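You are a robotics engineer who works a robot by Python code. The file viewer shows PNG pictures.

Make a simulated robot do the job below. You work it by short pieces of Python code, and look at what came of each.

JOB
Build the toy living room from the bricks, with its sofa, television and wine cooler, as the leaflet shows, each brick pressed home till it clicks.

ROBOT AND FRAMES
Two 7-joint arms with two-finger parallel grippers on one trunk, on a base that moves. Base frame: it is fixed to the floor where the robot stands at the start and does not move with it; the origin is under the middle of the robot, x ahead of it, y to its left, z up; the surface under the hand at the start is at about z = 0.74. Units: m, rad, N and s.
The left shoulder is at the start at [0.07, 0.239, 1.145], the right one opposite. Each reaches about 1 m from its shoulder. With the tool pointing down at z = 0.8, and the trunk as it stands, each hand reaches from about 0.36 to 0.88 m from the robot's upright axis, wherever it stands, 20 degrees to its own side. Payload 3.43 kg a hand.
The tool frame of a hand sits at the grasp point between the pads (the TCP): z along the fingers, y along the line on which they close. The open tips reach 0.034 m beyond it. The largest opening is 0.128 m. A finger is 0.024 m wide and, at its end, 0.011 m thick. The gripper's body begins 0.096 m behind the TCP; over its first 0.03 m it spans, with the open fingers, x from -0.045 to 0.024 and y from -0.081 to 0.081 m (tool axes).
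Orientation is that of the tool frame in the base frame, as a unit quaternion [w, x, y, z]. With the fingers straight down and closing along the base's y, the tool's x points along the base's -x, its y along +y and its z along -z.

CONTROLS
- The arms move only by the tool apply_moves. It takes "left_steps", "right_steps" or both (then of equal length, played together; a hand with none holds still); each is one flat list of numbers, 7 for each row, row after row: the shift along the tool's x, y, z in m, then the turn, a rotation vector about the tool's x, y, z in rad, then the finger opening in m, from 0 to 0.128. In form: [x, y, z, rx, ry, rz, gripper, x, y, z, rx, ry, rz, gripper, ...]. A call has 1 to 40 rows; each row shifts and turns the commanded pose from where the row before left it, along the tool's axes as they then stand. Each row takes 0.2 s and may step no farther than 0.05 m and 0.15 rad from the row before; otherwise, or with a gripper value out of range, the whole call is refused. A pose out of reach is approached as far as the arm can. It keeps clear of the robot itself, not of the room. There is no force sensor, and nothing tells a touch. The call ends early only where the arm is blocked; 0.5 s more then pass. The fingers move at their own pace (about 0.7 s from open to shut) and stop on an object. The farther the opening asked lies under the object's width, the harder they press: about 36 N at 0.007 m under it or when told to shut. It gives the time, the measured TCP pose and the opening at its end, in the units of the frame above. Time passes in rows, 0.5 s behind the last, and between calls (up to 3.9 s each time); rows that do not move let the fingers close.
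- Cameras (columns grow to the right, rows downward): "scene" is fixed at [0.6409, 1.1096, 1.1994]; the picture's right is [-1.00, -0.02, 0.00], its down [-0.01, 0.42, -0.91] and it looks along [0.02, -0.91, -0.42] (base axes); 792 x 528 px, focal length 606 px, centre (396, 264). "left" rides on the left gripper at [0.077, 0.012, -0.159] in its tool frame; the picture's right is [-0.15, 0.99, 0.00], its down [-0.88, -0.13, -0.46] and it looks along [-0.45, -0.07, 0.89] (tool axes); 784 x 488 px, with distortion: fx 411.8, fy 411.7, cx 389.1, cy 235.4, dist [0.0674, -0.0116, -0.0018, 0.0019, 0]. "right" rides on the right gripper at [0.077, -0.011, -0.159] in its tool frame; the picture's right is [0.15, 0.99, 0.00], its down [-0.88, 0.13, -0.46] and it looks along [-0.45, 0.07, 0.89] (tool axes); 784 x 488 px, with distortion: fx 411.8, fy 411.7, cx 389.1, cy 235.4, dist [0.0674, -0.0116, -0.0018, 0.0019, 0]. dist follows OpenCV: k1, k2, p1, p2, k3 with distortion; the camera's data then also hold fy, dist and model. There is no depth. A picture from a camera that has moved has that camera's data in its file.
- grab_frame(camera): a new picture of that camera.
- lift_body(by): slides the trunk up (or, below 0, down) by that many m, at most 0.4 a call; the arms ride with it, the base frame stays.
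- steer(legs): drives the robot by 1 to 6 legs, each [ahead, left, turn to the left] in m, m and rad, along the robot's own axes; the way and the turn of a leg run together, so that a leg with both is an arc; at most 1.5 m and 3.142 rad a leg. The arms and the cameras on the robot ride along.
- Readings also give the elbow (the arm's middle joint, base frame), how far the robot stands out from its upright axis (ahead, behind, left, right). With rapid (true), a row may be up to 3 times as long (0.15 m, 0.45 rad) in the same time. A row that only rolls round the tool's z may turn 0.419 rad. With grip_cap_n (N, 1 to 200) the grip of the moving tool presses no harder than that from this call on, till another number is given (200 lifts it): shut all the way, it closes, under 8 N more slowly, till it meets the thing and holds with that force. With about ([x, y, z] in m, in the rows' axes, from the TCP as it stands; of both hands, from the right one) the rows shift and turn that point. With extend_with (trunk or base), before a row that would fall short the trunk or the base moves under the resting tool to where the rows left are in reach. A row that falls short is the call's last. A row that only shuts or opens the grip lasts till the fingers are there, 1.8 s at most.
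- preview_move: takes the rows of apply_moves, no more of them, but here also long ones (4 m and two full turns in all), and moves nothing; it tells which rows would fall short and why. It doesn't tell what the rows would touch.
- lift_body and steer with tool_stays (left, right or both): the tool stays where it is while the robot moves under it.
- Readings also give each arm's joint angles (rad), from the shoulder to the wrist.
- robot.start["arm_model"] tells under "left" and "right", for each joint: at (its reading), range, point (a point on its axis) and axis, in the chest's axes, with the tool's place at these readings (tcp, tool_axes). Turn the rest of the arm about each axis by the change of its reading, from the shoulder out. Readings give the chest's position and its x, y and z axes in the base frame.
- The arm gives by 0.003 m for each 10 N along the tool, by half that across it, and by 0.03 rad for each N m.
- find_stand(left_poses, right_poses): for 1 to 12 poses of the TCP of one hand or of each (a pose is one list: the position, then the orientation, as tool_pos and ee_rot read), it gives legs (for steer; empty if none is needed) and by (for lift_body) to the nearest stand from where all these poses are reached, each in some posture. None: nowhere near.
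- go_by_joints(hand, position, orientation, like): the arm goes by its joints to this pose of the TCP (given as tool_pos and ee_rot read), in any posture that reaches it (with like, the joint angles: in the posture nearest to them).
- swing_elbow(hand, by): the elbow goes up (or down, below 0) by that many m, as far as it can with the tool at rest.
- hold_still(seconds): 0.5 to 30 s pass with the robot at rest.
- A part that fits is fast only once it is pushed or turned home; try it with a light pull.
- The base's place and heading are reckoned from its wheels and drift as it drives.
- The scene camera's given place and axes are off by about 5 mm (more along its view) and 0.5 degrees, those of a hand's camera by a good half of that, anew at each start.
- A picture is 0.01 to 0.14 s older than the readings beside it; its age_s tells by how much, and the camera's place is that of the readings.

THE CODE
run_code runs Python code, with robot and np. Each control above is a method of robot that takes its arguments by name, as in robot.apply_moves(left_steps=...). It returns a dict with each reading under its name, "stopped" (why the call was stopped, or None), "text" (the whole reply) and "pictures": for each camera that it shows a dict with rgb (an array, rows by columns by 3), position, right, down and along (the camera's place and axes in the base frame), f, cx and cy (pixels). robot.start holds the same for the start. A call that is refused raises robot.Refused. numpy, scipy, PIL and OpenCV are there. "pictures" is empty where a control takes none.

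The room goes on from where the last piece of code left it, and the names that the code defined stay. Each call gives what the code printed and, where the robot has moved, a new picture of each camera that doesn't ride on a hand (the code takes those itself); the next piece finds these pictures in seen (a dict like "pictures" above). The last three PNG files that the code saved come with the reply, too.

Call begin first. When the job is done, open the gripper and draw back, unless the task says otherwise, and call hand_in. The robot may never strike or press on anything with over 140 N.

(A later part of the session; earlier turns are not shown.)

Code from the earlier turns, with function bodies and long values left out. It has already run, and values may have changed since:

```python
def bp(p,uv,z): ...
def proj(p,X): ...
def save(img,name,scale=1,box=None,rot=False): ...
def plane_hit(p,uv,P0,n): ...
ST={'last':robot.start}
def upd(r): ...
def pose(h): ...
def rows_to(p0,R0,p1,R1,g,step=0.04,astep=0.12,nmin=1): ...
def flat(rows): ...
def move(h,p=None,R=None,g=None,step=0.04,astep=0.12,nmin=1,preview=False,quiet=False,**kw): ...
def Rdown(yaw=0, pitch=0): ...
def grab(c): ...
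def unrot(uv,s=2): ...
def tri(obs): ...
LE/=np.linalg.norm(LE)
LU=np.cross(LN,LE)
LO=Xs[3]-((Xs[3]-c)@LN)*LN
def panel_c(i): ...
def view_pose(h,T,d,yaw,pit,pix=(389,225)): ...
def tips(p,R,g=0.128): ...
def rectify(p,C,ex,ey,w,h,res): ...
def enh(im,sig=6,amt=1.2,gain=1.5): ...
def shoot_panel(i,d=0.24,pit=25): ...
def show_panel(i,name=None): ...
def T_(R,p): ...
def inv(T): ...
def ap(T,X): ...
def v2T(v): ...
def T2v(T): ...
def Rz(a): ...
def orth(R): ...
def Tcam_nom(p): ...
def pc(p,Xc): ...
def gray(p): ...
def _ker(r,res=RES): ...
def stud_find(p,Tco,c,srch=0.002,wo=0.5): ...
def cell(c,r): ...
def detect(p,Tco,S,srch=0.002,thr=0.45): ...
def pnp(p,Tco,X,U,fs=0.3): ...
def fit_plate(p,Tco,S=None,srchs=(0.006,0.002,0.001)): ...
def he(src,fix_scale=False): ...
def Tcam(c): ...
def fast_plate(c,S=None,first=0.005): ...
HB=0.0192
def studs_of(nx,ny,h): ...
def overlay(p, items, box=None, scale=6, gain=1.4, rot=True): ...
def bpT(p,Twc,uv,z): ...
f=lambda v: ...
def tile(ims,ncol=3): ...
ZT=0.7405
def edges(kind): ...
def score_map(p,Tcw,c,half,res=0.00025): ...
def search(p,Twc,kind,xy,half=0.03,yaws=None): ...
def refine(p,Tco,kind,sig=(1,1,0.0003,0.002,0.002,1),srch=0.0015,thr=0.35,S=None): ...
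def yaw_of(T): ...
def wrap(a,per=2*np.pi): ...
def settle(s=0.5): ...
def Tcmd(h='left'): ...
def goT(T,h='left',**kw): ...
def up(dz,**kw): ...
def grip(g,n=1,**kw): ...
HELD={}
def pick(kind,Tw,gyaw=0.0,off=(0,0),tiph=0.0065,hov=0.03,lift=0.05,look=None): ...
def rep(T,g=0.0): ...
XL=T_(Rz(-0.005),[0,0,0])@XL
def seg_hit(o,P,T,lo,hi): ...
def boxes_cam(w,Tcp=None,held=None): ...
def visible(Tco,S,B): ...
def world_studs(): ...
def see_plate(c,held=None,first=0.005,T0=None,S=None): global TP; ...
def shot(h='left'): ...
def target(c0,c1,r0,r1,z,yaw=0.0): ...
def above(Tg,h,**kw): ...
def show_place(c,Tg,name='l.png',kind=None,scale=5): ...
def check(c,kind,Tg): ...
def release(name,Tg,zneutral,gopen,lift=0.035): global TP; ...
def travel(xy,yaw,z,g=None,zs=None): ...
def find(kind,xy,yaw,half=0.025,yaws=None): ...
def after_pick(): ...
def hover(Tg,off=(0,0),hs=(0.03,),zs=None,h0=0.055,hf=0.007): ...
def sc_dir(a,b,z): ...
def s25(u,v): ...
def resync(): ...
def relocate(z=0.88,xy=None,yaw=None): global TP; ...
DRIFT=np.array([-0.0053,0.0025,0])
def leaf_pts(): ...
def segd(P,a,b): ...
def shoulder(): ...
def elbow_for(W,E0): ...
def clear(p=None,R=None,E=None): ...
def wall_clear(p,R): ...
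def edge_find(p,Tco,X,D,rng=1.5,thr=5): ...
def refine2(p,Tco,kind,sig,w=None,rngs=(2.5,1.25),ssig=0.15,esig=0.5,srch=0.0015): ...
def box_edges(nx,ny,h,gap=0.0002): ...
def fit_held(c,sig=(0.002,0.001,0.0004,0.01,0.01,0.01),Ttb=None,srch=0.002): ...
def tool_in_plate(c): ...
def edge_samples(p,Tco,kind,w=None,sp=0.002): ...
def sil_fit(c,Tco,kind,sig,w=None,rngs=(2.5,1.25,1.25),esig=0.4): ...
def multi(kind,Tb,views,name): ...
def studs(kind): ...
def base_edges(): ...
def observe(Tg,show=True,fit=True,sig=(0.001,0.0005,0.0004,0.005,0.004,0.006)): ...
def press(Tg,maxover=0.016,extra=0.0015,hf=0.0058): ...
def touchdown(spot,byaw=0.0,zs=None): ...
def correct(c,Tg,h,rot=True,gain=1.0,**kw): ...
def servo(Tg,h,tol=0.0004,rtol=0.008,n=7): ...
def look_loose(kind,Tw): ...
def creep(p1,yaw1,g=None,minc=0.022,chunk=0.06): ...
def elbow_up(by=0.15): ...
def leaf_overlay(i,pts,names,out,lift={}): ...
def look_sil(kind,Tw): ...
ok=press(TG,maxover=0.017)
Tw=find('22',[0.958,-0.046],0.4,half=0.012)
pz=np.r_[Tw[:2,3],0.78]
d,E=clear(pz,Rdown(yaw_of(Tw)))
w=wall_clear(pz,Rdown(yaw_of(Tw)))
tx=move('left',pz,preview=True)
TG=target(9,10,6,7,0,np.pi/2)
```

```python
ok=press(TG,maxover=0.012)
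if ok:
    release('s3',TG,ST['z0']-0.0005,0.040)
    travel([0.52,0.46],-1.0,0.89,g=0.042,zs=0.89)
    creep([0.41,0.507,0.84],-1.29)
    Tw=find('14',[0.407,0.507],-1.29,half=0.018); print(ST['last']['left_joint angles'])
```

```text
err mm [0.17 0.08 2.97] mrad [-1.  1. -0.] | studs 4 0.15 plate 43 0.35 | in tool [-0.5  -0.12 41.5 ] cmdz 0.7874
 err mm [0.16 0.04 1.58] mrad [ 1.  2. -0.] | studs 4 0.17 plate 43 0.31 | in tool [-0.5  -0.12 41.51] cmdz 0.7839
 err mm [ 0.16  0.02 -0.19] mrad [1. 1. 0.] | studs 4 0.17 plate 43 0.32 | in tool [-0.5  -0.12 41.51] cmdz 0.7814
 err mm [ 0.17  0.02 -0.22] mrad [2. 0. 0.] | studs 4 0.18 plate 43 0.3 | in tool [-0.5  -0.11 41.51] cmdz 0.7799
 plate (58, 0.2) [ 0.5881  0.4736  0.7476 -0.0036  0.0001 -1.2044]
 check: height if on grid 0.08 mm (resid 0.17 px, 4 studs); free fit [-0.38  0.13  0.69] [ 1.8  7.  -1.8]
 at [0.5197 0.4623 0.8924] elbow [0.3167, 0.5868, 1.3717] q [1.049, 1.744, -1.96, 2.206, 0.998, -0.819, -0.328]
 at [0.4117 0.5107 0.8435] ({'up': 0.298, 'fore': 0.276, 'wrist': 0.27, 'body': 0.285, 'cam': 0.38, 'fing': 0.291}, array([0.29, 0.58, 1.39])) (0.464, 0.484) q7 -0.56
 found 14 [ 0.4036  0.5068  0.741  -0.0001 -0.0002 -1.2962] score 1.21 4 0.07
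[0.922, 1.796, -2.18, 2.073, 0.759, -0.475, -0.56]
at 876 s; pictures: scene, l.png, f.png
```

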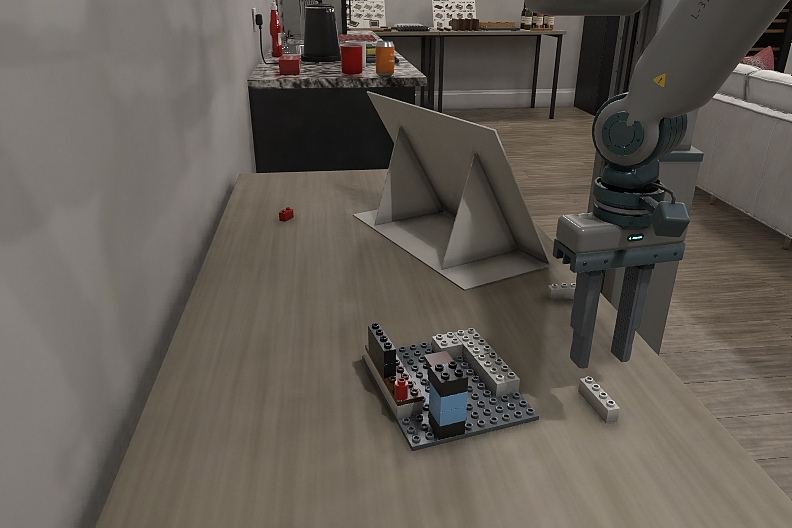

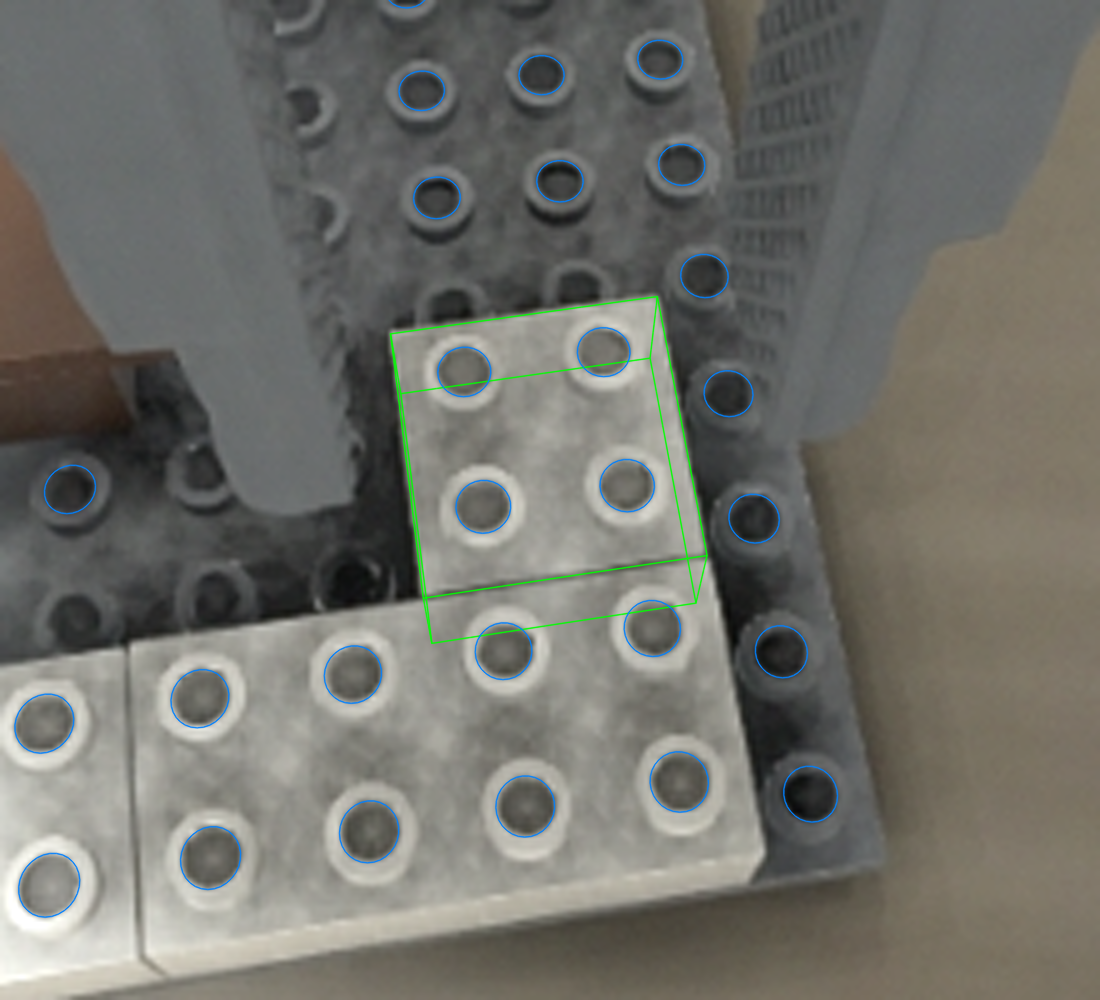

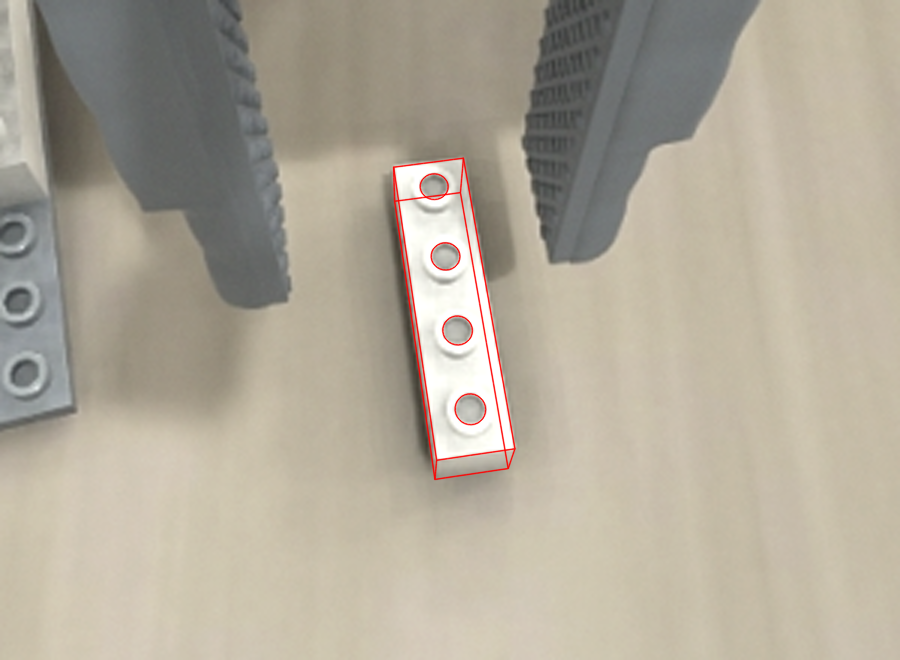

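```python
pick('14',Tw,tiph=0.007); after_pick()
touchdown((0.0,-0.122),byaw=0,zs=0.84)
TG=target(3,6,9,9,HB)
c,E=hover(TG,hs=(0.016,),zs=0.85,h0=0.04,hf=0.0058)
ok=press(TG,maxover=0.012)
if ok: release('b1',TG,ST['z0']-0.0005,0.028)
```

```text
tool in brick [-1.5  8.9 69.3] yaw 0.0048 4 0.09
 tool in brick [ 0.4 -0.3 29.5] yaw -0.0038 4 0.07
 tool in brick [-0.3 -0.2 10.9] yaw -0.0037 4 0.1
 tool in brick [-0.6  0.4  7.4] 4
 width 0.0144 0.0144
 held (array([-0.38, -0.26, 40.58]), array([-0.6, -1.6, -0.6])) 4 [0.01 0.07 0.12 0.07] [1.04 0.93 0.72 0.96]
 held (array([-0.37, -0.28, 40.61]), array([-0.6, -1.4,  0.1])) 4 [0.04 0.09 0.22 0.11] [1.04 0.87 0.71 0.97]
 at [0.4771 0.4359 0.797 ] elbow [0.3855, 0.5874, 1.3203] q [0.775, 1.532, -2.032, 2.1, 0.543, -0.63, -0.077]
 err mm [-3.02  4.78 14.79] mrad [ 8. -3. -3.] | studs 0 0.0 plate 41 0.26 | in tool [-0.37 -0.28 40.61] cmdz 0.7942
 err mm [-0.34  0.11  3.47] mrad [-2.  0. -3.] | studs 0 0.0 plate 38 0.25 | in tool [-0.37 -0.28 40.61] cmdz 0.7824
 err mm [ 0.34  0.24 -0.34] mrad [ 1. -2. -2.] | studs 0 0.0 plate 37 0.25 | in tool [-0.37 -0.28 40.61] cmdz 0.7761
 err mm [ 0.31  0.19 -0.34] mrad [ 1. -2. -3.] | studs 0 0.0 plate 37 0.25 | in tool [-0.37 -0.28 40.61] cmdz 0.7746
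 silh  (array([-0.43, -0.34, 40.27]), array([0.5, 1. , 0.9])) 38 0.22 0.24
 studs (array([-0.17, -0.33, 40.27]), array([0.5, 1. , 0.8])) [0.09 0.11 0.63 0.23] [1.04 0.89 0.49 0.94]
 at [0.5177 0.4674 0.8482] elbow [0.3562, 0.5896, 1.3584] q [0.81, 1.642, -1.859, 2.108, 0.89, -0.693, -0.426]
 err mm [-2.98  3.7  41.5 ] mrad [ 2. -1. -4.] | studs 4 0.11 plate 59 0.2 | in tool [-0.16 -0.26 40.27] cmdz 0.8454
 err mm [ 0.36 -0.34 15.47] mrad [ 2. -1. -4.] | studs 4 0.2 plate 53 0.2 | in tool [-0.17 -0.26 40.27] cmdz 0.8199
 err mm [-0.7   0.87  6.18] mrad [ 1. -1.  5.] | studs 4 0.1 plate 50 0.21 | in tool [-0.15 -0.26 40.27] cmdz 0.8103
 err mm [0.23 0.33 4.53] mrad [ 2. -1.  5.] | studs 4 0.14 plate 51 0.22 | in tool [-0.14 -0.25 40.27] cmdz 0.8092
 err mm [-0.25 -0.08  6.44] mrad [ 1. -1.  5.] | studs 4 0.14 plate 51 0.21 | in tool [-0.14 -0.25 40.27] cmdz 0.8104
 err mm [-0.09 -0.11  3.53] mrad [3. 1. 1.] | studs 4 0.07 plate 51 0.22 | in tool [-0.17 -0.25 40.27] cmdz 0.8055
 err mm [-0.09 -0.13  3.09] mrad [4. 2. 2.] | studs 4 0.11 plate 51 0.22 | in tool [-0.17 -0.25 40.27] cmdz 0.802
 err mm [-0.1  -0.11  0.38] mrad [4. 1. 2.] | studs 4 0.11 plate 50 0.21 | in tool [-0.17 -0.26 40.27] cmdz 0.7995
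 err mm [-0.11 -0.12  0.3 ] mrad [4. 3. 2.] | studs 4 0.11 plate 50 0.24 | in tool [-0.18 -0.26 40.27] cmdz 0.798
 plate (59, 0.23) [ 0.5882  0.4733  0.7464  0.0015  0.0041 -1.2036]
 check: height if on grid 0.13 mm (resid 0.20 px, 4 studs); free fit [-0.03 -0.09  0.05] [-0.   2.   1.2]
at 909 s; pictures: scene, h.png, l.png
```

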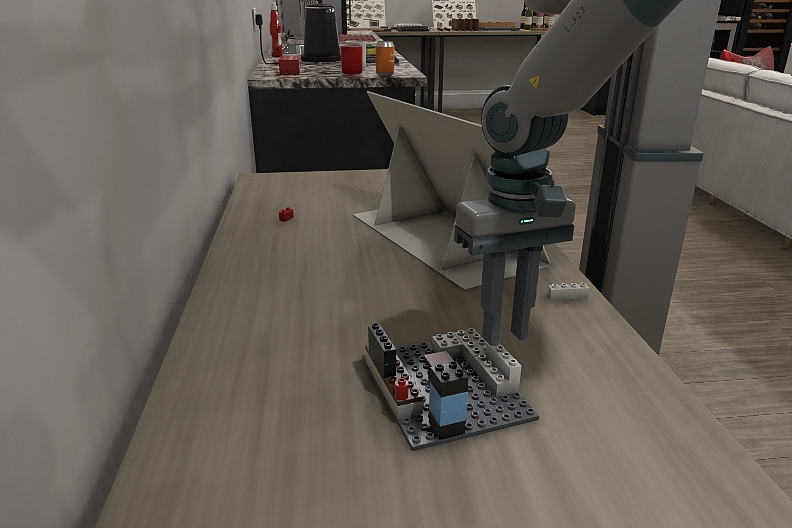

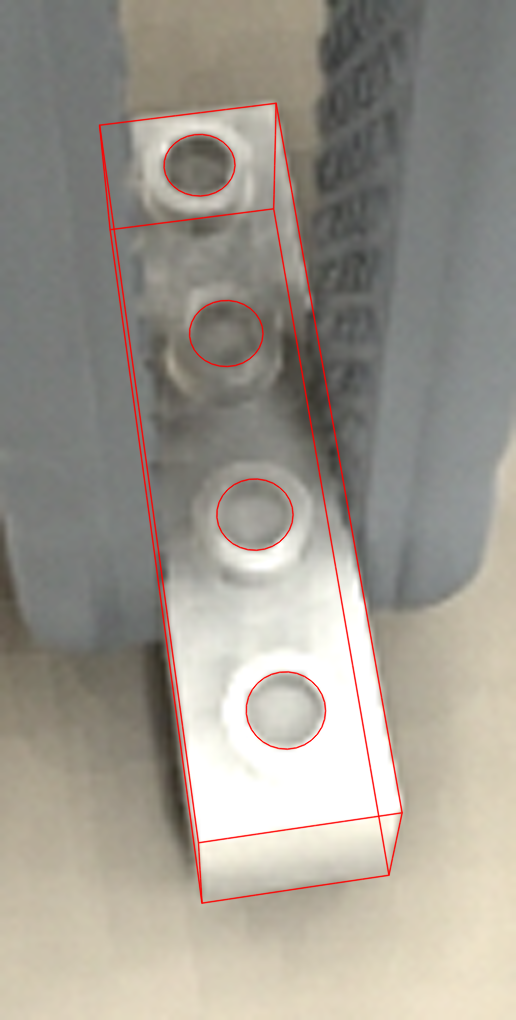

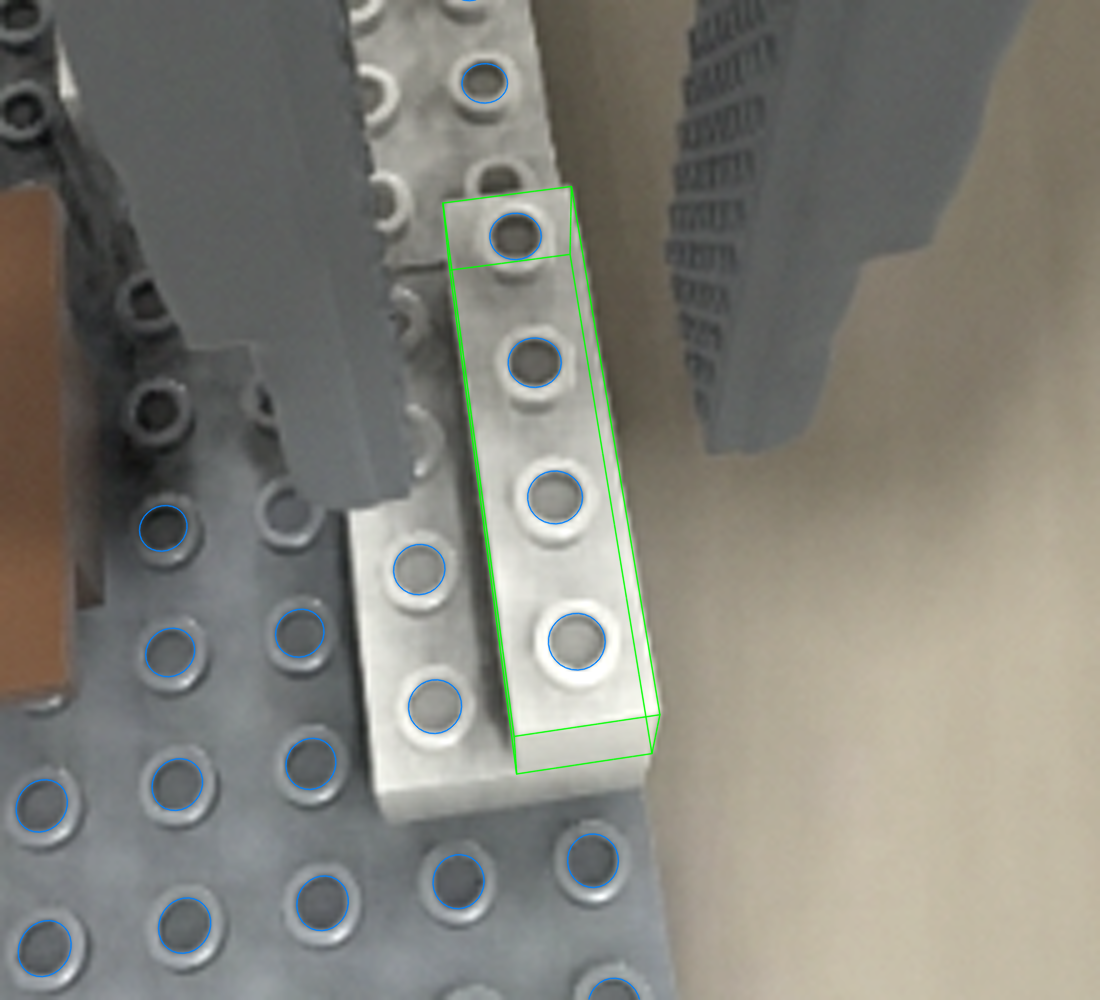

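```python
travel([0.44,0.40],-0.3,0.88,g=0.04,zs=0.88)
for z in (0.78,0.81,0.85):
    p=np.array([0.377,0.228,z]); print(z,clear(p,Rdown(0.08)),move('left',p,Rdown(0.08),preview=True)[:200])
```

```text
at [0.44   0.4035 0.8818] elbow [0.3171, 0.5902, 1.3781] q [0.918, 1.74, -2.108, 2.393, 0.553, -0.791, 0.757]
0.78 ({'up': 0.247, 'fore': 0.06, 'wrist': 0.035, 'body': 0.002, 'cam': 0.141, 'fing': 0.048}, array([0.34, 0.53, 1.15])) every row is in reach
0.81 ({'up': 0.253, 'fore': 0.069, 'wrist': 0.04, 'body': 0.016, 'cam': 0.149, 'fing': 0.048}, array([0.34, 0.54, 1.17])) every row is in reach
0.85 ({'up': 0.259, 'fore': 0.085, 'wrist': 0.047, 'body': 0.031, 'cam': 0.163, 'fing': 0.048}, array([0.34, 0.55, 1.18])) left hand would fall short: row 3, 4, 5 (row 3: joint 4 at its end (1 is at the shoulder); short by 0.03 m and 0.052 rad; the last pose is in reach with the trunk moved by 0.05 m; with extend_with the
at 913 s; pictures: scene
```

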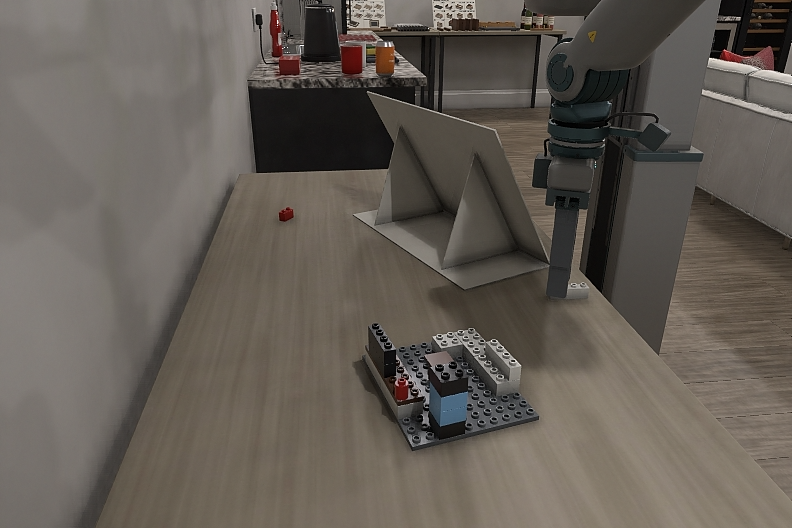

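```python
def body_clear(p,R):
    P=np.array([LO+LE*a+LU*b for a in np.linspace(-0.213,0.212,60) for b in np.linspace(-0.1,0.21,80)])+DRIFT; Lt=(P-p)@R
    f=lambda lo,hi: np.linalg.norm(np.maximum(0,np.maximum(np.array(lo)-Lt,Lt-np.array(hi))),axis=1).min()
    return round(min(f([-0.026,-0.074,-0.15],[0.026,0.074,-0.09]),f([-0.047,-0.025,-0.15],[0,0.025,-0.09])),3)
r=upd(robot.lift_body(by=0.08,tool_stays='left')); resync(); print(r['stopped'],r['chest position'])
creep([0.385,0.30,0.85],0.08)
Tw=find('14',[0.377,0.228],0.08,half=0.018)
for y in (yaw_of(Tw),yaw_of(Tw)-np.pi/2):
    print(round(y,2),[body_clear(np.r_[Tw[:2,3],z],Rdown(y)) for z in (0.78,0.81,0.85)],clear(np.r_[Tw[:2,3],0.78],Rdown(y)),move('left',np.r_[Tw[:2,3],0.83],Rdown(y),preview=True)[:80])
save(shot()['rgb'],'l.png',1.5,rot=True)
```

```text
None [0.297, -0.0796, 1.4412]
 at [0.3861 0.2982 0.8502] ({'up': 0.331, 'fore': 0.11, 'wrist': 0.089, 'body': 0.055, 'cam': 0.185, 'fing': 0.103}, array([0.43, 0.56, 1.3 ])) (0.545, 0.538) q7 1.817
 found 14 [ 0.3745  0.2236  0.7402 -0.      0.      0.116 ] score 1.17 4 0.08
0.12 [np.float64(0.025), np.float64(0.036), np.float64(0.053)] ({'up': 0.27, 'fore': 0.06, 'wrist': 0.034, 'body': 0.002, 'cam': 0.14, 'fing': 0.045}, array([0.42, 0.5 , 1.2 ])) every row is in reach
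-1.45 [np.float64(0.045), np.float64(0.043), np.float64(0.043)] ({'up': 0.27, 'fore': 0.06, 'wrist': 0.034, 'body': 0.016, 'cam': 0.128, 'fing': 0.045}, array([0.42, 0.5 , 1.2 ])) every row is in reach
at 918 s; pictures: scene, f.png, l.png
```

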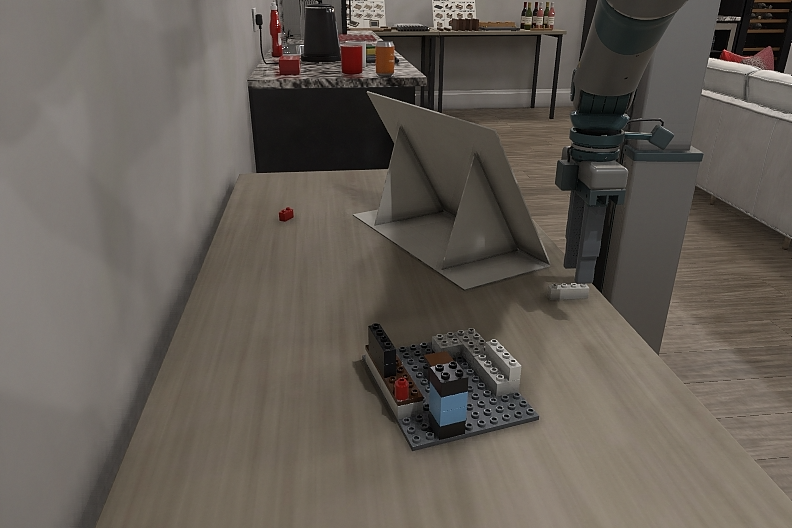

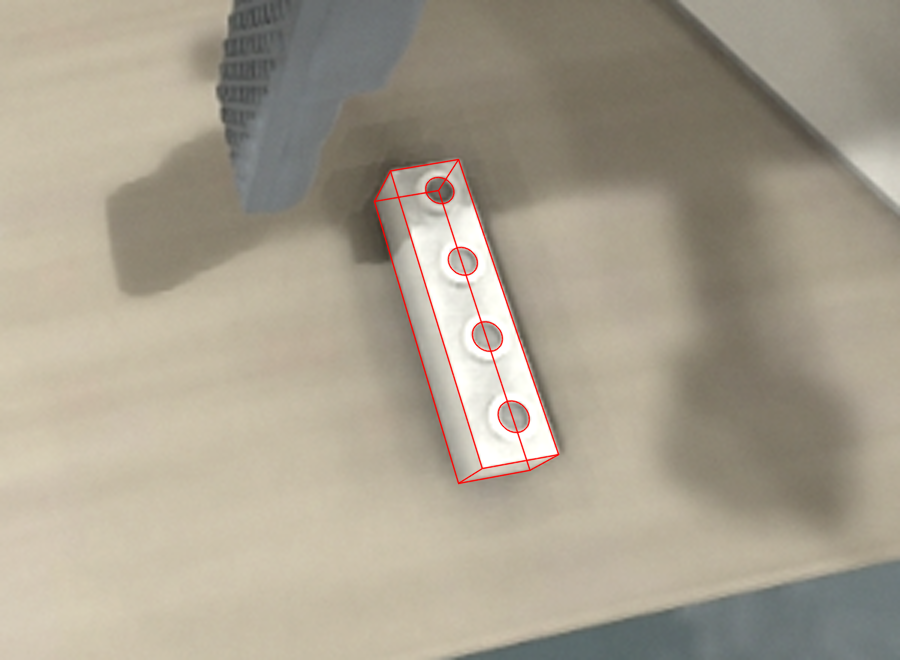

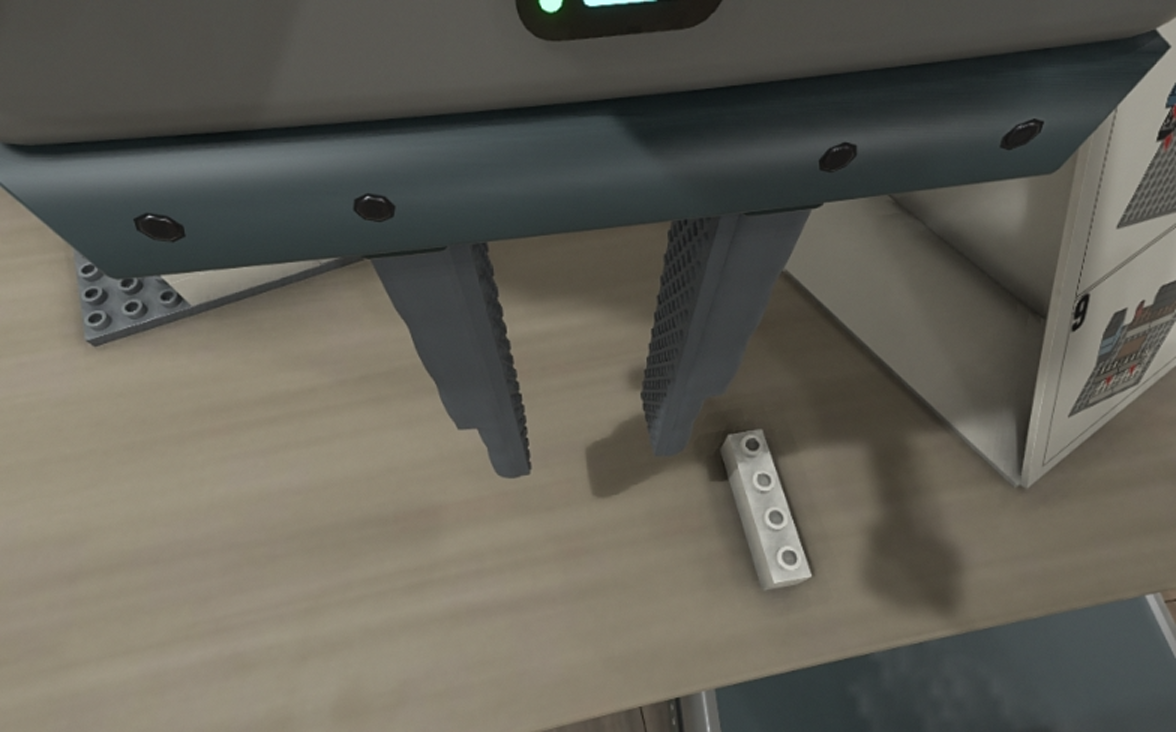

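```python
c=shot(); Xc_=bpT(c,Tcam(c),unrot((1027,487),1.5),ZT+0.002); Xm=LO+LE*-0.213+LU*-0.1+DRIFT; print(Xc_,Xm)
if np.linalg.norm(Xc_-Xm)<0.01:
    move('left',np.r_[Tw[:2,3],0.83],Rdown(yaw_of(Tw)),step=0.02); settle()
    pick('14',Tw,tiph=0.007,lift=0.06); after_pick()
    move('left',[0.42,0.36,0.85],step=0.03)
```

```text
[0.37947462 0.10310668 0.7425    ] [0.37273067 0.1088669  0.74154062]
left at [0.3737 0.2205 0.8297] err mm [-0.8 -3.1 -0.3] rot err [0.004  0.0002 0.0041] w 0.0405 t 919.8
 tool in brick [ 1.3 -1.4 54.5] yaw 0.0031 4 0.18
 tool in brick [ 0.2  0.8 30.8] yaw 0.0017 4 0.2
 tool in brick [-0.5 -0.1 11.9] yaw -0.0048 4 0.07
 tool in brick [-0.2  0.2  6.6] 4
 width 0.0147 0.0147
 held (array([-0.33, -0.1 , 39.86]), array([-0.2, -0. , -0.2])) 4 [0.06 0.05 0.13 0.07] [1.03 0.71 0.71 0.84]
 held (array([-0.35, -0.17, 39.95]), array([-0.4,  0.6,  0.5])) 4 [0.09 0.24 0.16 0.08] [1.02 0.72 0.69 0.89]
left at [0.4202 0.3601 0.8503] err mm [0.2 0.1 0.3] rot err [0.0001 0.0001 0.0021] w 0.0147 t 929.0
at 929 s; pictures: scene, h.png
```

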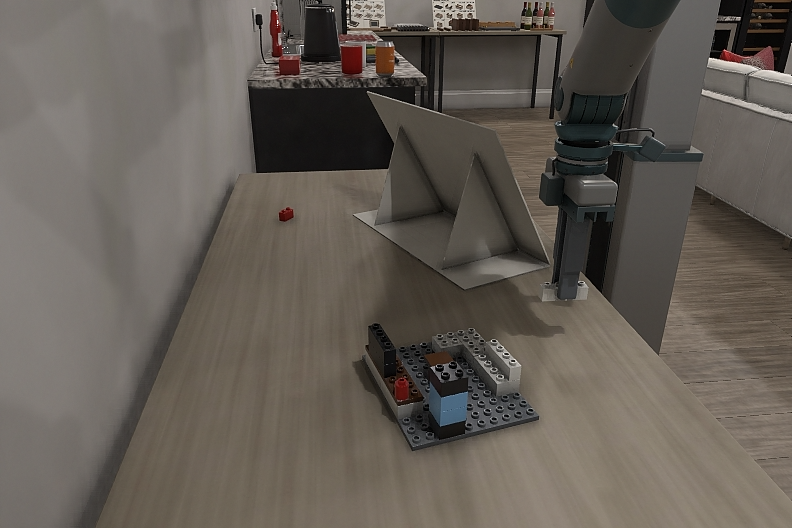

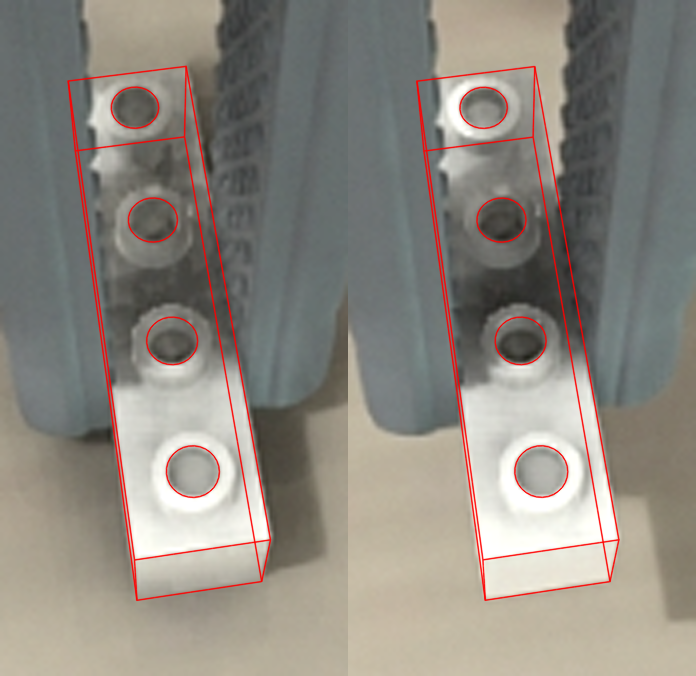

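```python
travel([0.47,0.43],-1.2,0.85,zs=0.85)
r=upd(robot.lift_body(by=-0.08,tool_stays='left')); resync(); print(r['stopped'],r['chest position'])
touchdown((0.0,-0.122),byaw=0,zs=0.84)
TG=target(7,10,9,9,HB)
c,E=hover(TG,off=(0.0016,0),hs=(0.03,),zs=0.865,h0=0.05,hf=0.0058)
ok=press(TG,maxover=0.012)
if ok: release('b2',TG,ST['z0']-0.0005,0.028)
```

```text
at [0.4703 0.4292 0.8503] elbow [0.4083, 0.5844, 1.3815] q [0.89, 1.459, -2.224, 2.058, 0.426, -0.606, 0.082]
None [0.2956, -0.0799, 1.3665]
 at [0.4776 0.434  0.7931] elbow [0.3933, 0.5867, 1.3186] q [0.876, 1.511, -2.147, 2.089, 0.525, -0.628, -0.042]
 err mm [-1.02  4.51 12.21] mrad [ 3.  1. -1.] | studs 0 0.0 plate 34 0.26 | in tool [-0.35 -0.17 39.95] cmdz 0.7935
 err mm [-0.11 -0.57  2.4 ] mrad [-1. -6. -1.] | studs 0 0.0 plate 32 0.23 | in tool [-0.35 -0.17 39.95] cmdz 0.7843
 err mm [-0.3  -0.92 -0.16] mrad [ 1. -7. -0.] | studs 0 0.0 plate 28 0.23 | in tool [-0.35 -0.17 39.95] cmdz 0.7791
 err mm [-0.19 -0.95 -0.2 ] mrad [ 0. -7.  0.] | studs 0 0.0 plate 28 0.25 | in tool [-0.35 -0.17 39.95] cmdz 0.7776
 silh  (array([-0.32, -0.37, 39.75]), array([-0.2,  7.1,  1.3])) 36 0.11 0.22
 studs (array([-0.06, -0.27, 39.75]), array([-0.2,  7.1, -0.6])) [0.06 0.05 0.08 0.09] [1.04 0.87 0.54 0.96]
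 at [0.5404 0.4076 0.854 ] elbow [0.3863, 0.5891, 1.3292] q [0.946, 1.553, -1.948, 2.218, 0.81, -0.836, -0.239]
 err mm [-2.2  2.7 47.1] mrad [ 3. -2.  1.] | studs 4 0.17 plate 48 0.28 | in tool [-0.13 -0.25 39.74] cmdz 0.8549
 err mm [-0.18  0.37 29.93] mrad [3. 7. 0.] | studs 4 0.19 plate 48 0.31 | in tool [-0.13 -0.24 39.74] cmdz 0.8378
 err mm [ 0.69 -0.33  6.76] mrad [-4.  0. -8.] | studs 4 0.19 plate 43 0.31 | in tool [-0.13 -0.24 39.74] cmdz 0.8137
 err mm [ 0.71 -0.64  5.25] mrad [-5.  1.  1.] | studs 4 0.19 plate 43 0.31 | in tool [-0.13 -0.24 39.74] cmdz 0.812
 err mm [-0.31 -0.43  6.64] mrad [ 2. -2.  1.] | studs 4 0.2 plate 44 0.36 | in tool [-0.13 -0.24 39.74] cmdz 0.8138
 err mm [ 0.08 -0.21  5.55] mrad [ 2. -2.  1.] | studs 4 0.19 plate 44 0.32 | in tool [-0.13 -0.24 39.74] cmdz 0.8123
 err mm [ 0.12 -0.05  3.47] mrad [ 3.  1. -0.] | studs 4 0.19 plate 43 0.35 | in tool [-0.13 -0.24 39.74] cmdz 0.8083
 err mm [ 0.08 -0.07  0.85] mrad [ 3.  0. -0.] | studs 4 0.19 plate 43 0.29 | in tool [-0.14 -0.24 39.74] cmdz 0.8048
 err mm [-0.07 -0.12  0.24] mrad [ 2.  4. -0.] | studs 4 0.19 plate 43 0.31 | in tool [-0.12 -0.24 39.74] cmdz 0.8023
 err mm [-0.1  -0.15  0.2 ] mrad [ 4.  2. -0.] | studs 4 0.16 plate 43 0.29 | in tool [-0.12 -0.25 39.74] cmdz 0.8008
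 plate (52, 0.36) [ 0.5874  0.4729  0.7469 -0.0023  0.0051 -1.2043]
 check: height if on grid -0.07 mm (resid 0.49 px, 4 studs); free fit [ 0.07 -0.24 -0.35] [ 0.   0.3 -2.3]
at 962 s; pictures: scene, h.png, l.png
```

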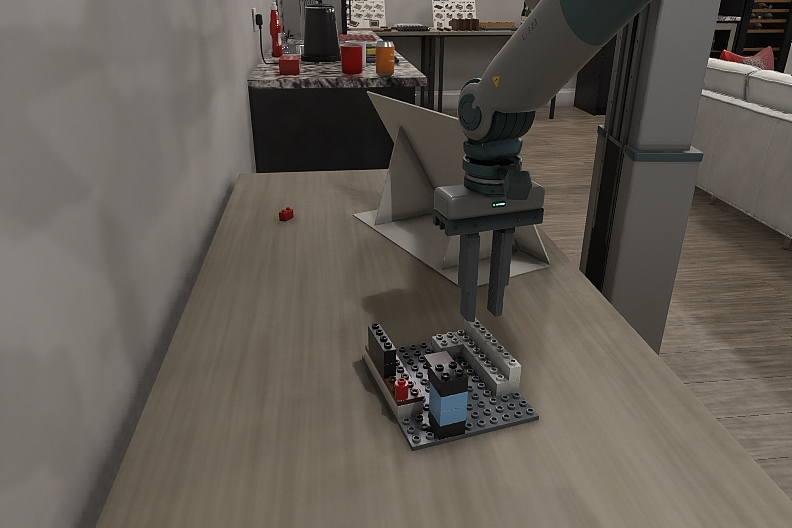

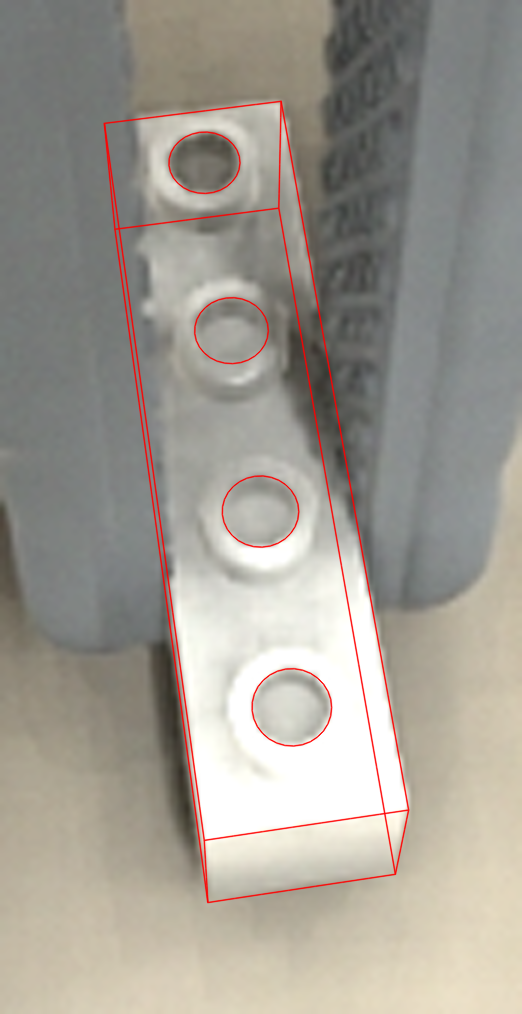

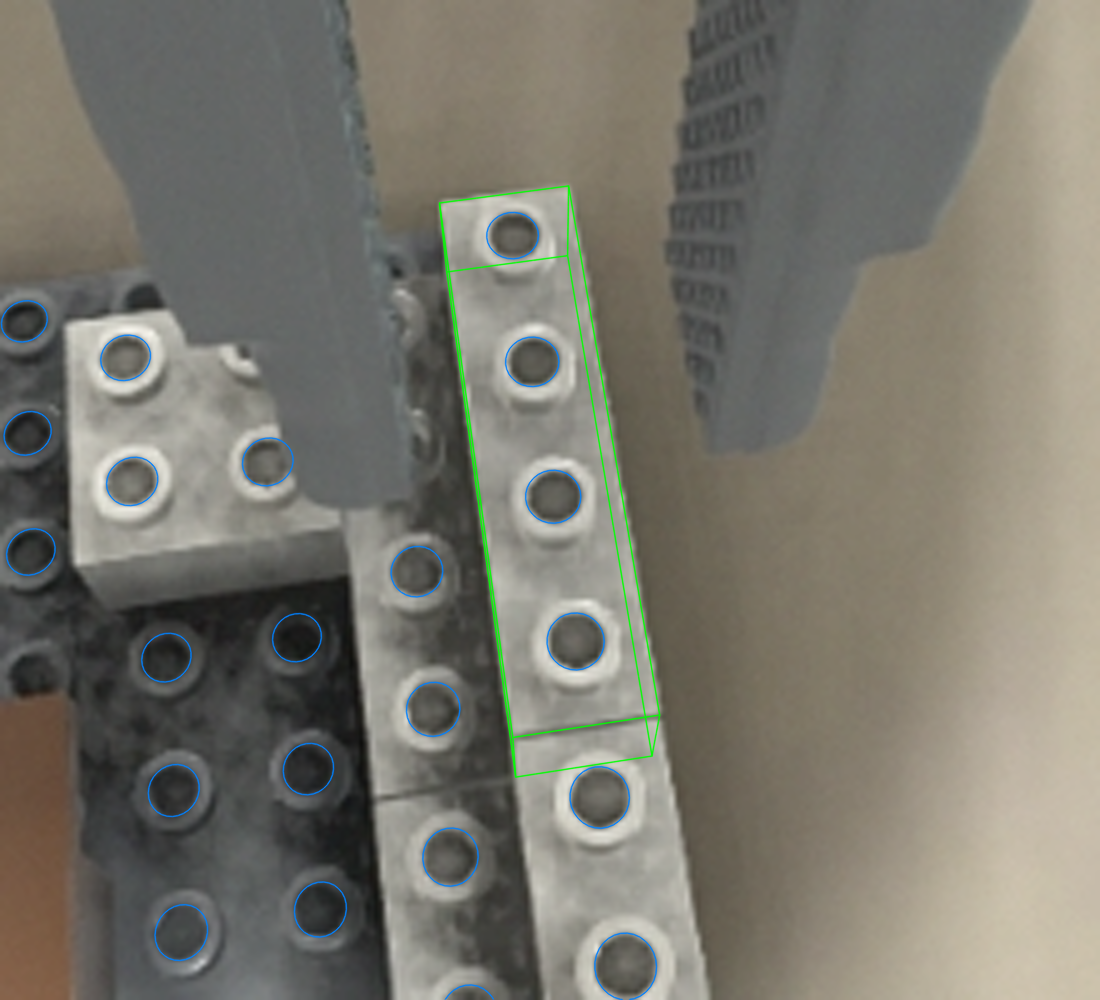

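```python
travel([0.78,0.36],-0.6,0.90,g=0.054,zs=0.90)
travel([0.87,0.05],-0.5,0.88,zs=0.90); elbow_up(0.1)
creep([0.90,-0.125,0.84],-0.5)
Tw=find('12',[0.90,-0.126],-0.5-np.pi/2,half=0.012)
pz=np.r_[Tw[:2,3],0.78]; Rg=Rdown(yaw_of(Tw)+np.pi/2); print(clear(pz,Rg),wall_clear(pz,Rg),move('left',pz,Rg,preview=True))
```

```text
at [0.7807 0.3583 0.8996] elbow [0.5399, 0.5471, 1.2888] q [1.225, 1.185, -1.768, 1.876, 1.267, -1.117, 0.166]
 at [0.8685 0.0486 0.8797] elbow [0.7258, 0.3417, 1.2191] q [1.206, 0.503, -1.707, 1.653, 1.215, -1.297, 0.716]
 elbow None [0.7678, 0.3005, 1.321]
 at [ 0.8983 -0.1271  0.8403] ({'up': 0.217, 'fore': 0.131, 'wrist': 0.12, 'body': 0.112, 'cam': 0.099, 'fing': 0.148}, array([0.78, 0.14, 1.26])) (0.079, 0.089) q7 0.77
 found 12 [ 0.9031 -0.1256  0.7407 -0.     -0.     -2.0181] score 1.24 2 0.03
({'up': 0.19, 'fore': 0.121, 'wrist': 0.124, 'body': 0.138, 'cam': 0.111, 'fing': 0.142}, array([0.77, 0.1 , 1.23])) (0.077, 0.085) every row is in reach
at 975 s; pictures: scene, f.png
```

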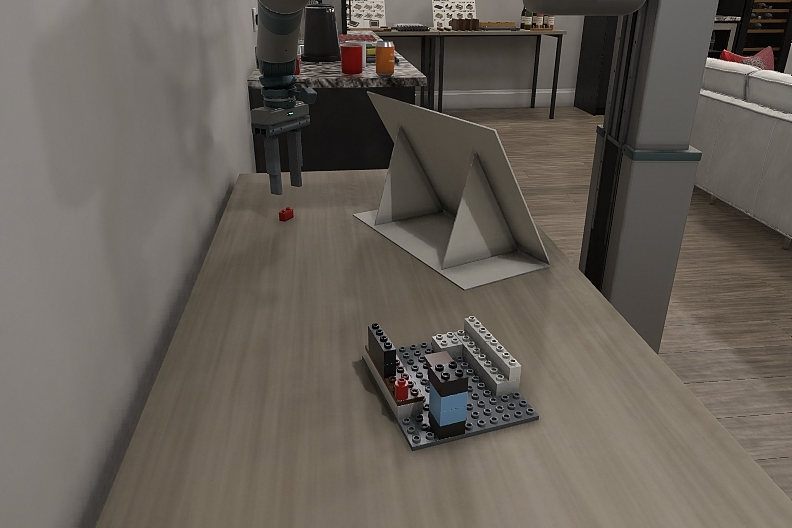

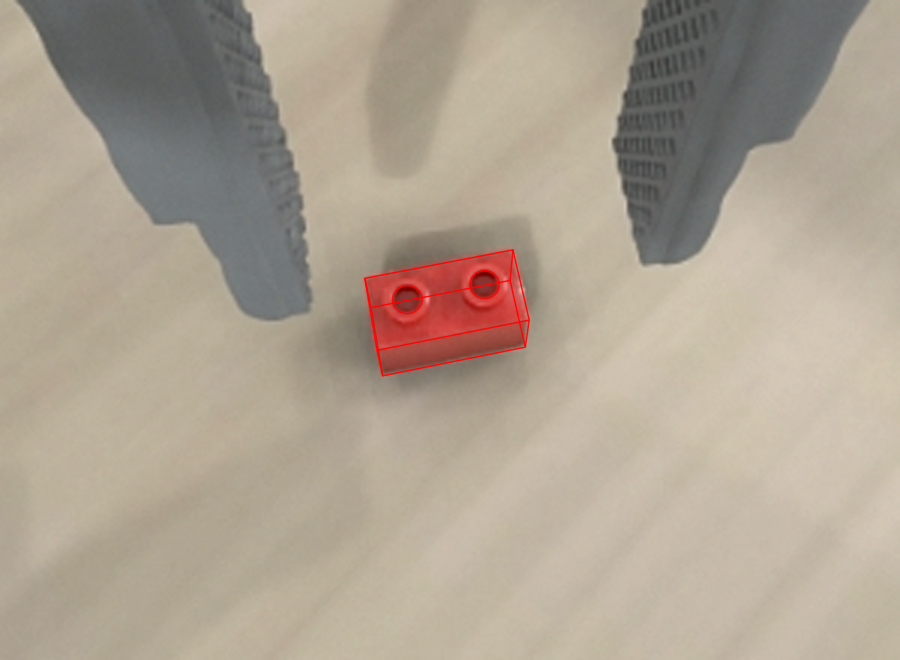

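```python
pick('12',Tw,gyaw=np.pi/2,off=(0,0.0065),tiph=0.007,lift=0.06); after_pick()
creep([0.86,0.1,0.89],-0.3,chunk=0.1)
travel([0.79,0.36],-0.6,0.89,zs=0.89)
touchdown((0.0,0.13),byaw=-np.pi/2,zs=0.89)
c=shot()
fe=np.array([((x,s*y,z0),(x,s*y,z1)) for s in(1,-1) for y in (0.0158,0.026) for x in (0.012,) for z0,z1 in ((0.0,0.0334),)]+[((0.012,s*0.0158,0.0334),(0.012,s*0.026,0.0334)) for s in (1,-1)])
save(overlay(c,[(inv(XL),fe,[],(0,255,0)),(inv(XL)@HELD['Ttb'],edges('12'),studs('12'),(255,255,0))],[325,145,470,250],8,1.8),'l.png')
```

```text
tool in brick [ 3.4 -3.7 66.3] yaw -0.0539 2 0.04
 tool in brick [-0.6  7.2 30. ] yaw -0.0048 2 0.12
 tool in brick [1.5 6.3 9.7] yaw 0.0012 2 0.03
 tool in brick [-0.4  6.7  8. ] 2
 width 0.0302 0.0302
 held (array([ 6.76, -0.2 , 41.5 ]), array([-1.2, -0. ,  3.5])) 2 [0.06 0.06] [0.94 0.88]
 held (array([ 6.73, -0.21, 41.58]), array([-1.1,  0. ,  1.9])) 2 [0.1 0.1] [0.79 0.74]
 at [0.8571 0.0981 0.8916] ({'up': 0.256, 'fore': 0.218, 'wrist': 0.194, 'body': 0.175, 'cam': 0.168, 'fing': 0.209}, array([0.74, 0.36, 1.32])) (0.099, 0.1) q7 0.984
 at [0.7888 0.3593 0.8895] elbow [0.577, 0.5305, 1.329] q [1.484, 1.105, -2.145, 1.826, 1.335, -0.955, 0.202]
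 at [0.7133 0.5157 0.7931] elbow [0.5061, 0.5626, 1.2964] q [1.274, 1.26, -2.187, 1.548, 1.452, -0.672, -0.831]
 err mm [-1.18 -1.07 12.57] mrad [-1.  3. -1.] | studs 0 0.0 plate 37 0.24 | in tool [ 6.73 -0.21 41.58] cmdz 0.7951
 err mm [-0.22  0.47  3.76] mrad [-1.  2. -1.] | studs 0 0.0 plate 34 0.21 | in tool [ 6.73 -0.21 41.58] cmdz 0.7856
 err mm [-0.72  0.17 -0.09] mrad [-3.  4. -0.] | studs 0 0.0 plate 31 0.22 | in tool [ 6.73 -0.21 41.58] cmdz 0.779
 err mm [-0.73  0.2  -0.09] mrad [-4.  4.  0.] | studs 0 0.0 plate 31 0.23 | in tool [ 6.73 -0.21 41.58] cmdz 0.7775
 silh  (array([ 6.39, -0.18, 41.49]), array([ 2.8, -4.5,  0.7])) 30 0.16 0.15
 studs (array([ 6.56, -0.34, 41.49]), array([ 2.8, -4.5,  2.5])) [0.05 0.04] [0.91 0.94]
at 998 s; pictures: scene, h.png, l.png
```

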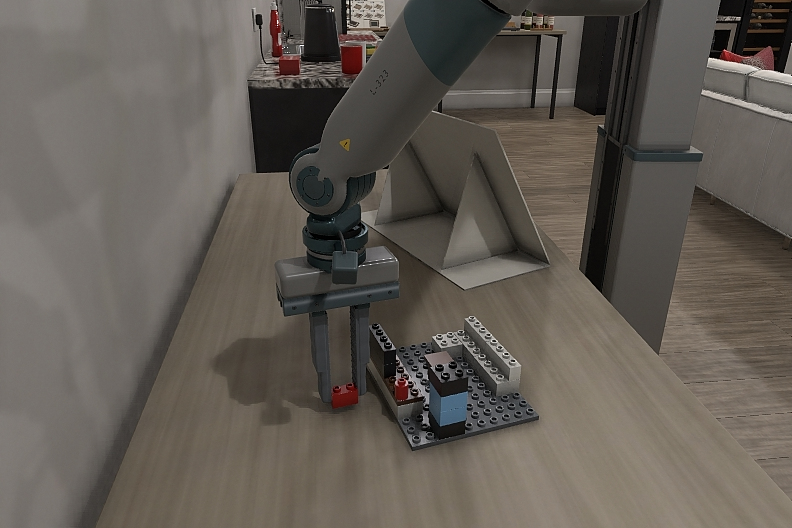

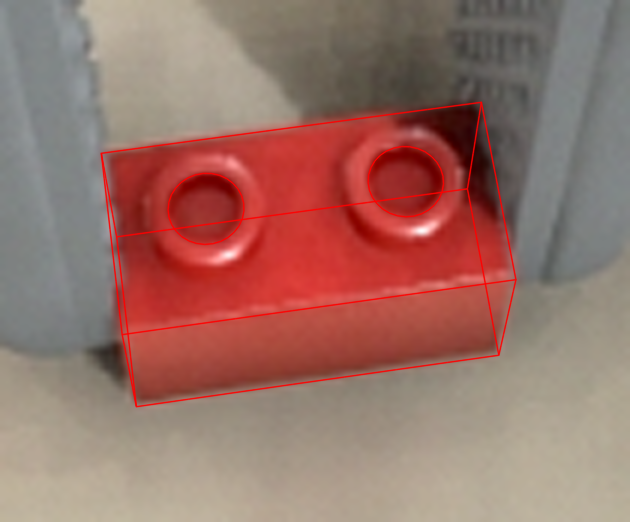

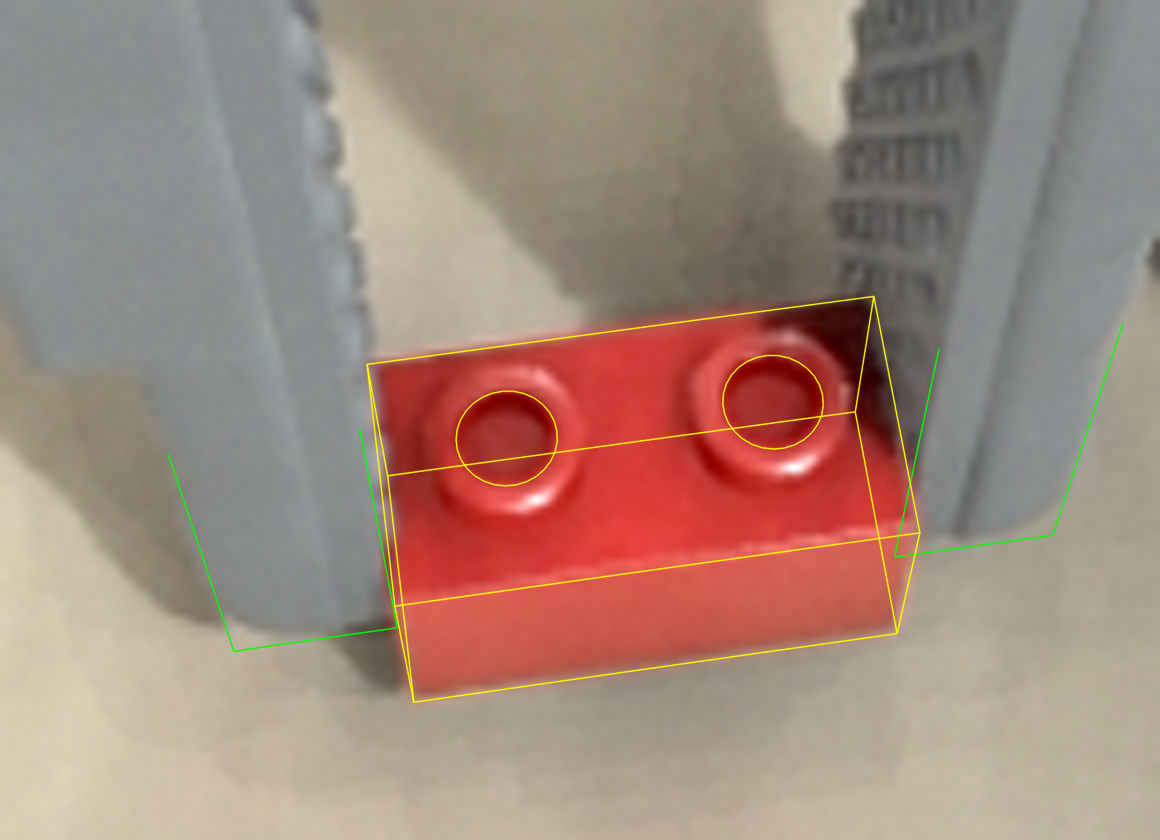

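```python
TG=target(3,4,8,8,HB)
c,E=hover(TG,off=(0,0.0016),hs=(0.03,),zs=0.895,h0=0.05,hf=0.0058)
ok=press(TG,maxover=0.010,extra=0.002)
```

```text
at [0.5325 0.487  0.855 ] elbow [0.3314, 0.5892, 1.346] q [1.293, 1.688, -2.229, 2.065, 1.04, -0.763, 0.955]
 err mm [ 0.72  0.79 47.86] mrad [ 2. -7. -7.] | studs 2 0.15 plate 31 0.2 | in tool [ 6.64 -0.25 41.49] cmdz 0.8566
 err mm [-0.14  0.42 30.76] mrad [4. 2. 1.] | studs 2 0.12 plate 33 0.23 | in tool [ 6.63 -0.24 41.49] cmdz 0.8387
 err mm [-0.84  0.93  5.72] mrad [3. 2. 1.] | studs 2 0.19 plate 29 0.22 | in tool [ 6.64 -0.2  41.49] cmdz 0.8138
 err mm [-0.    0.53  7.16] mrad [3. 2. 2.] | studs 2 0.18 plate 29 0.21 | in tool [ 6.64 -0.21 41.49] cmdz 0.8151
 err mm [-0.13  0.23  5.49] mrad [3. 2. 1.] | studs 2 0.16 plate 29 0.19 | in tool [ 6.64 -0.21 41.49] cmdz 0.8138
 err mm [0.13 0.25 2.73] mrad [4. 3. 0.] | studs 2 0.18 plate 29 0.2 | in tool [ 6.64 -0.2  41.49] cmdz 0.8098
 err mm [ 0.12  0.25 -0.14] mrad [4. 2. 1.] | studs 2 0.2 plate 27 0.22 | in tool [ 6.64 -0.18 41.49] cmdz 0.8063
 err mm [ 0.11  0.25 -0.15] mrad [4. 3. 1.] | studs 2 0.22 plate 27 0.22 | in tool [ 6.63 -0.19 41.5 ] cmdz 0.8043
at 1014 s; pictures: scene, l.png
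```

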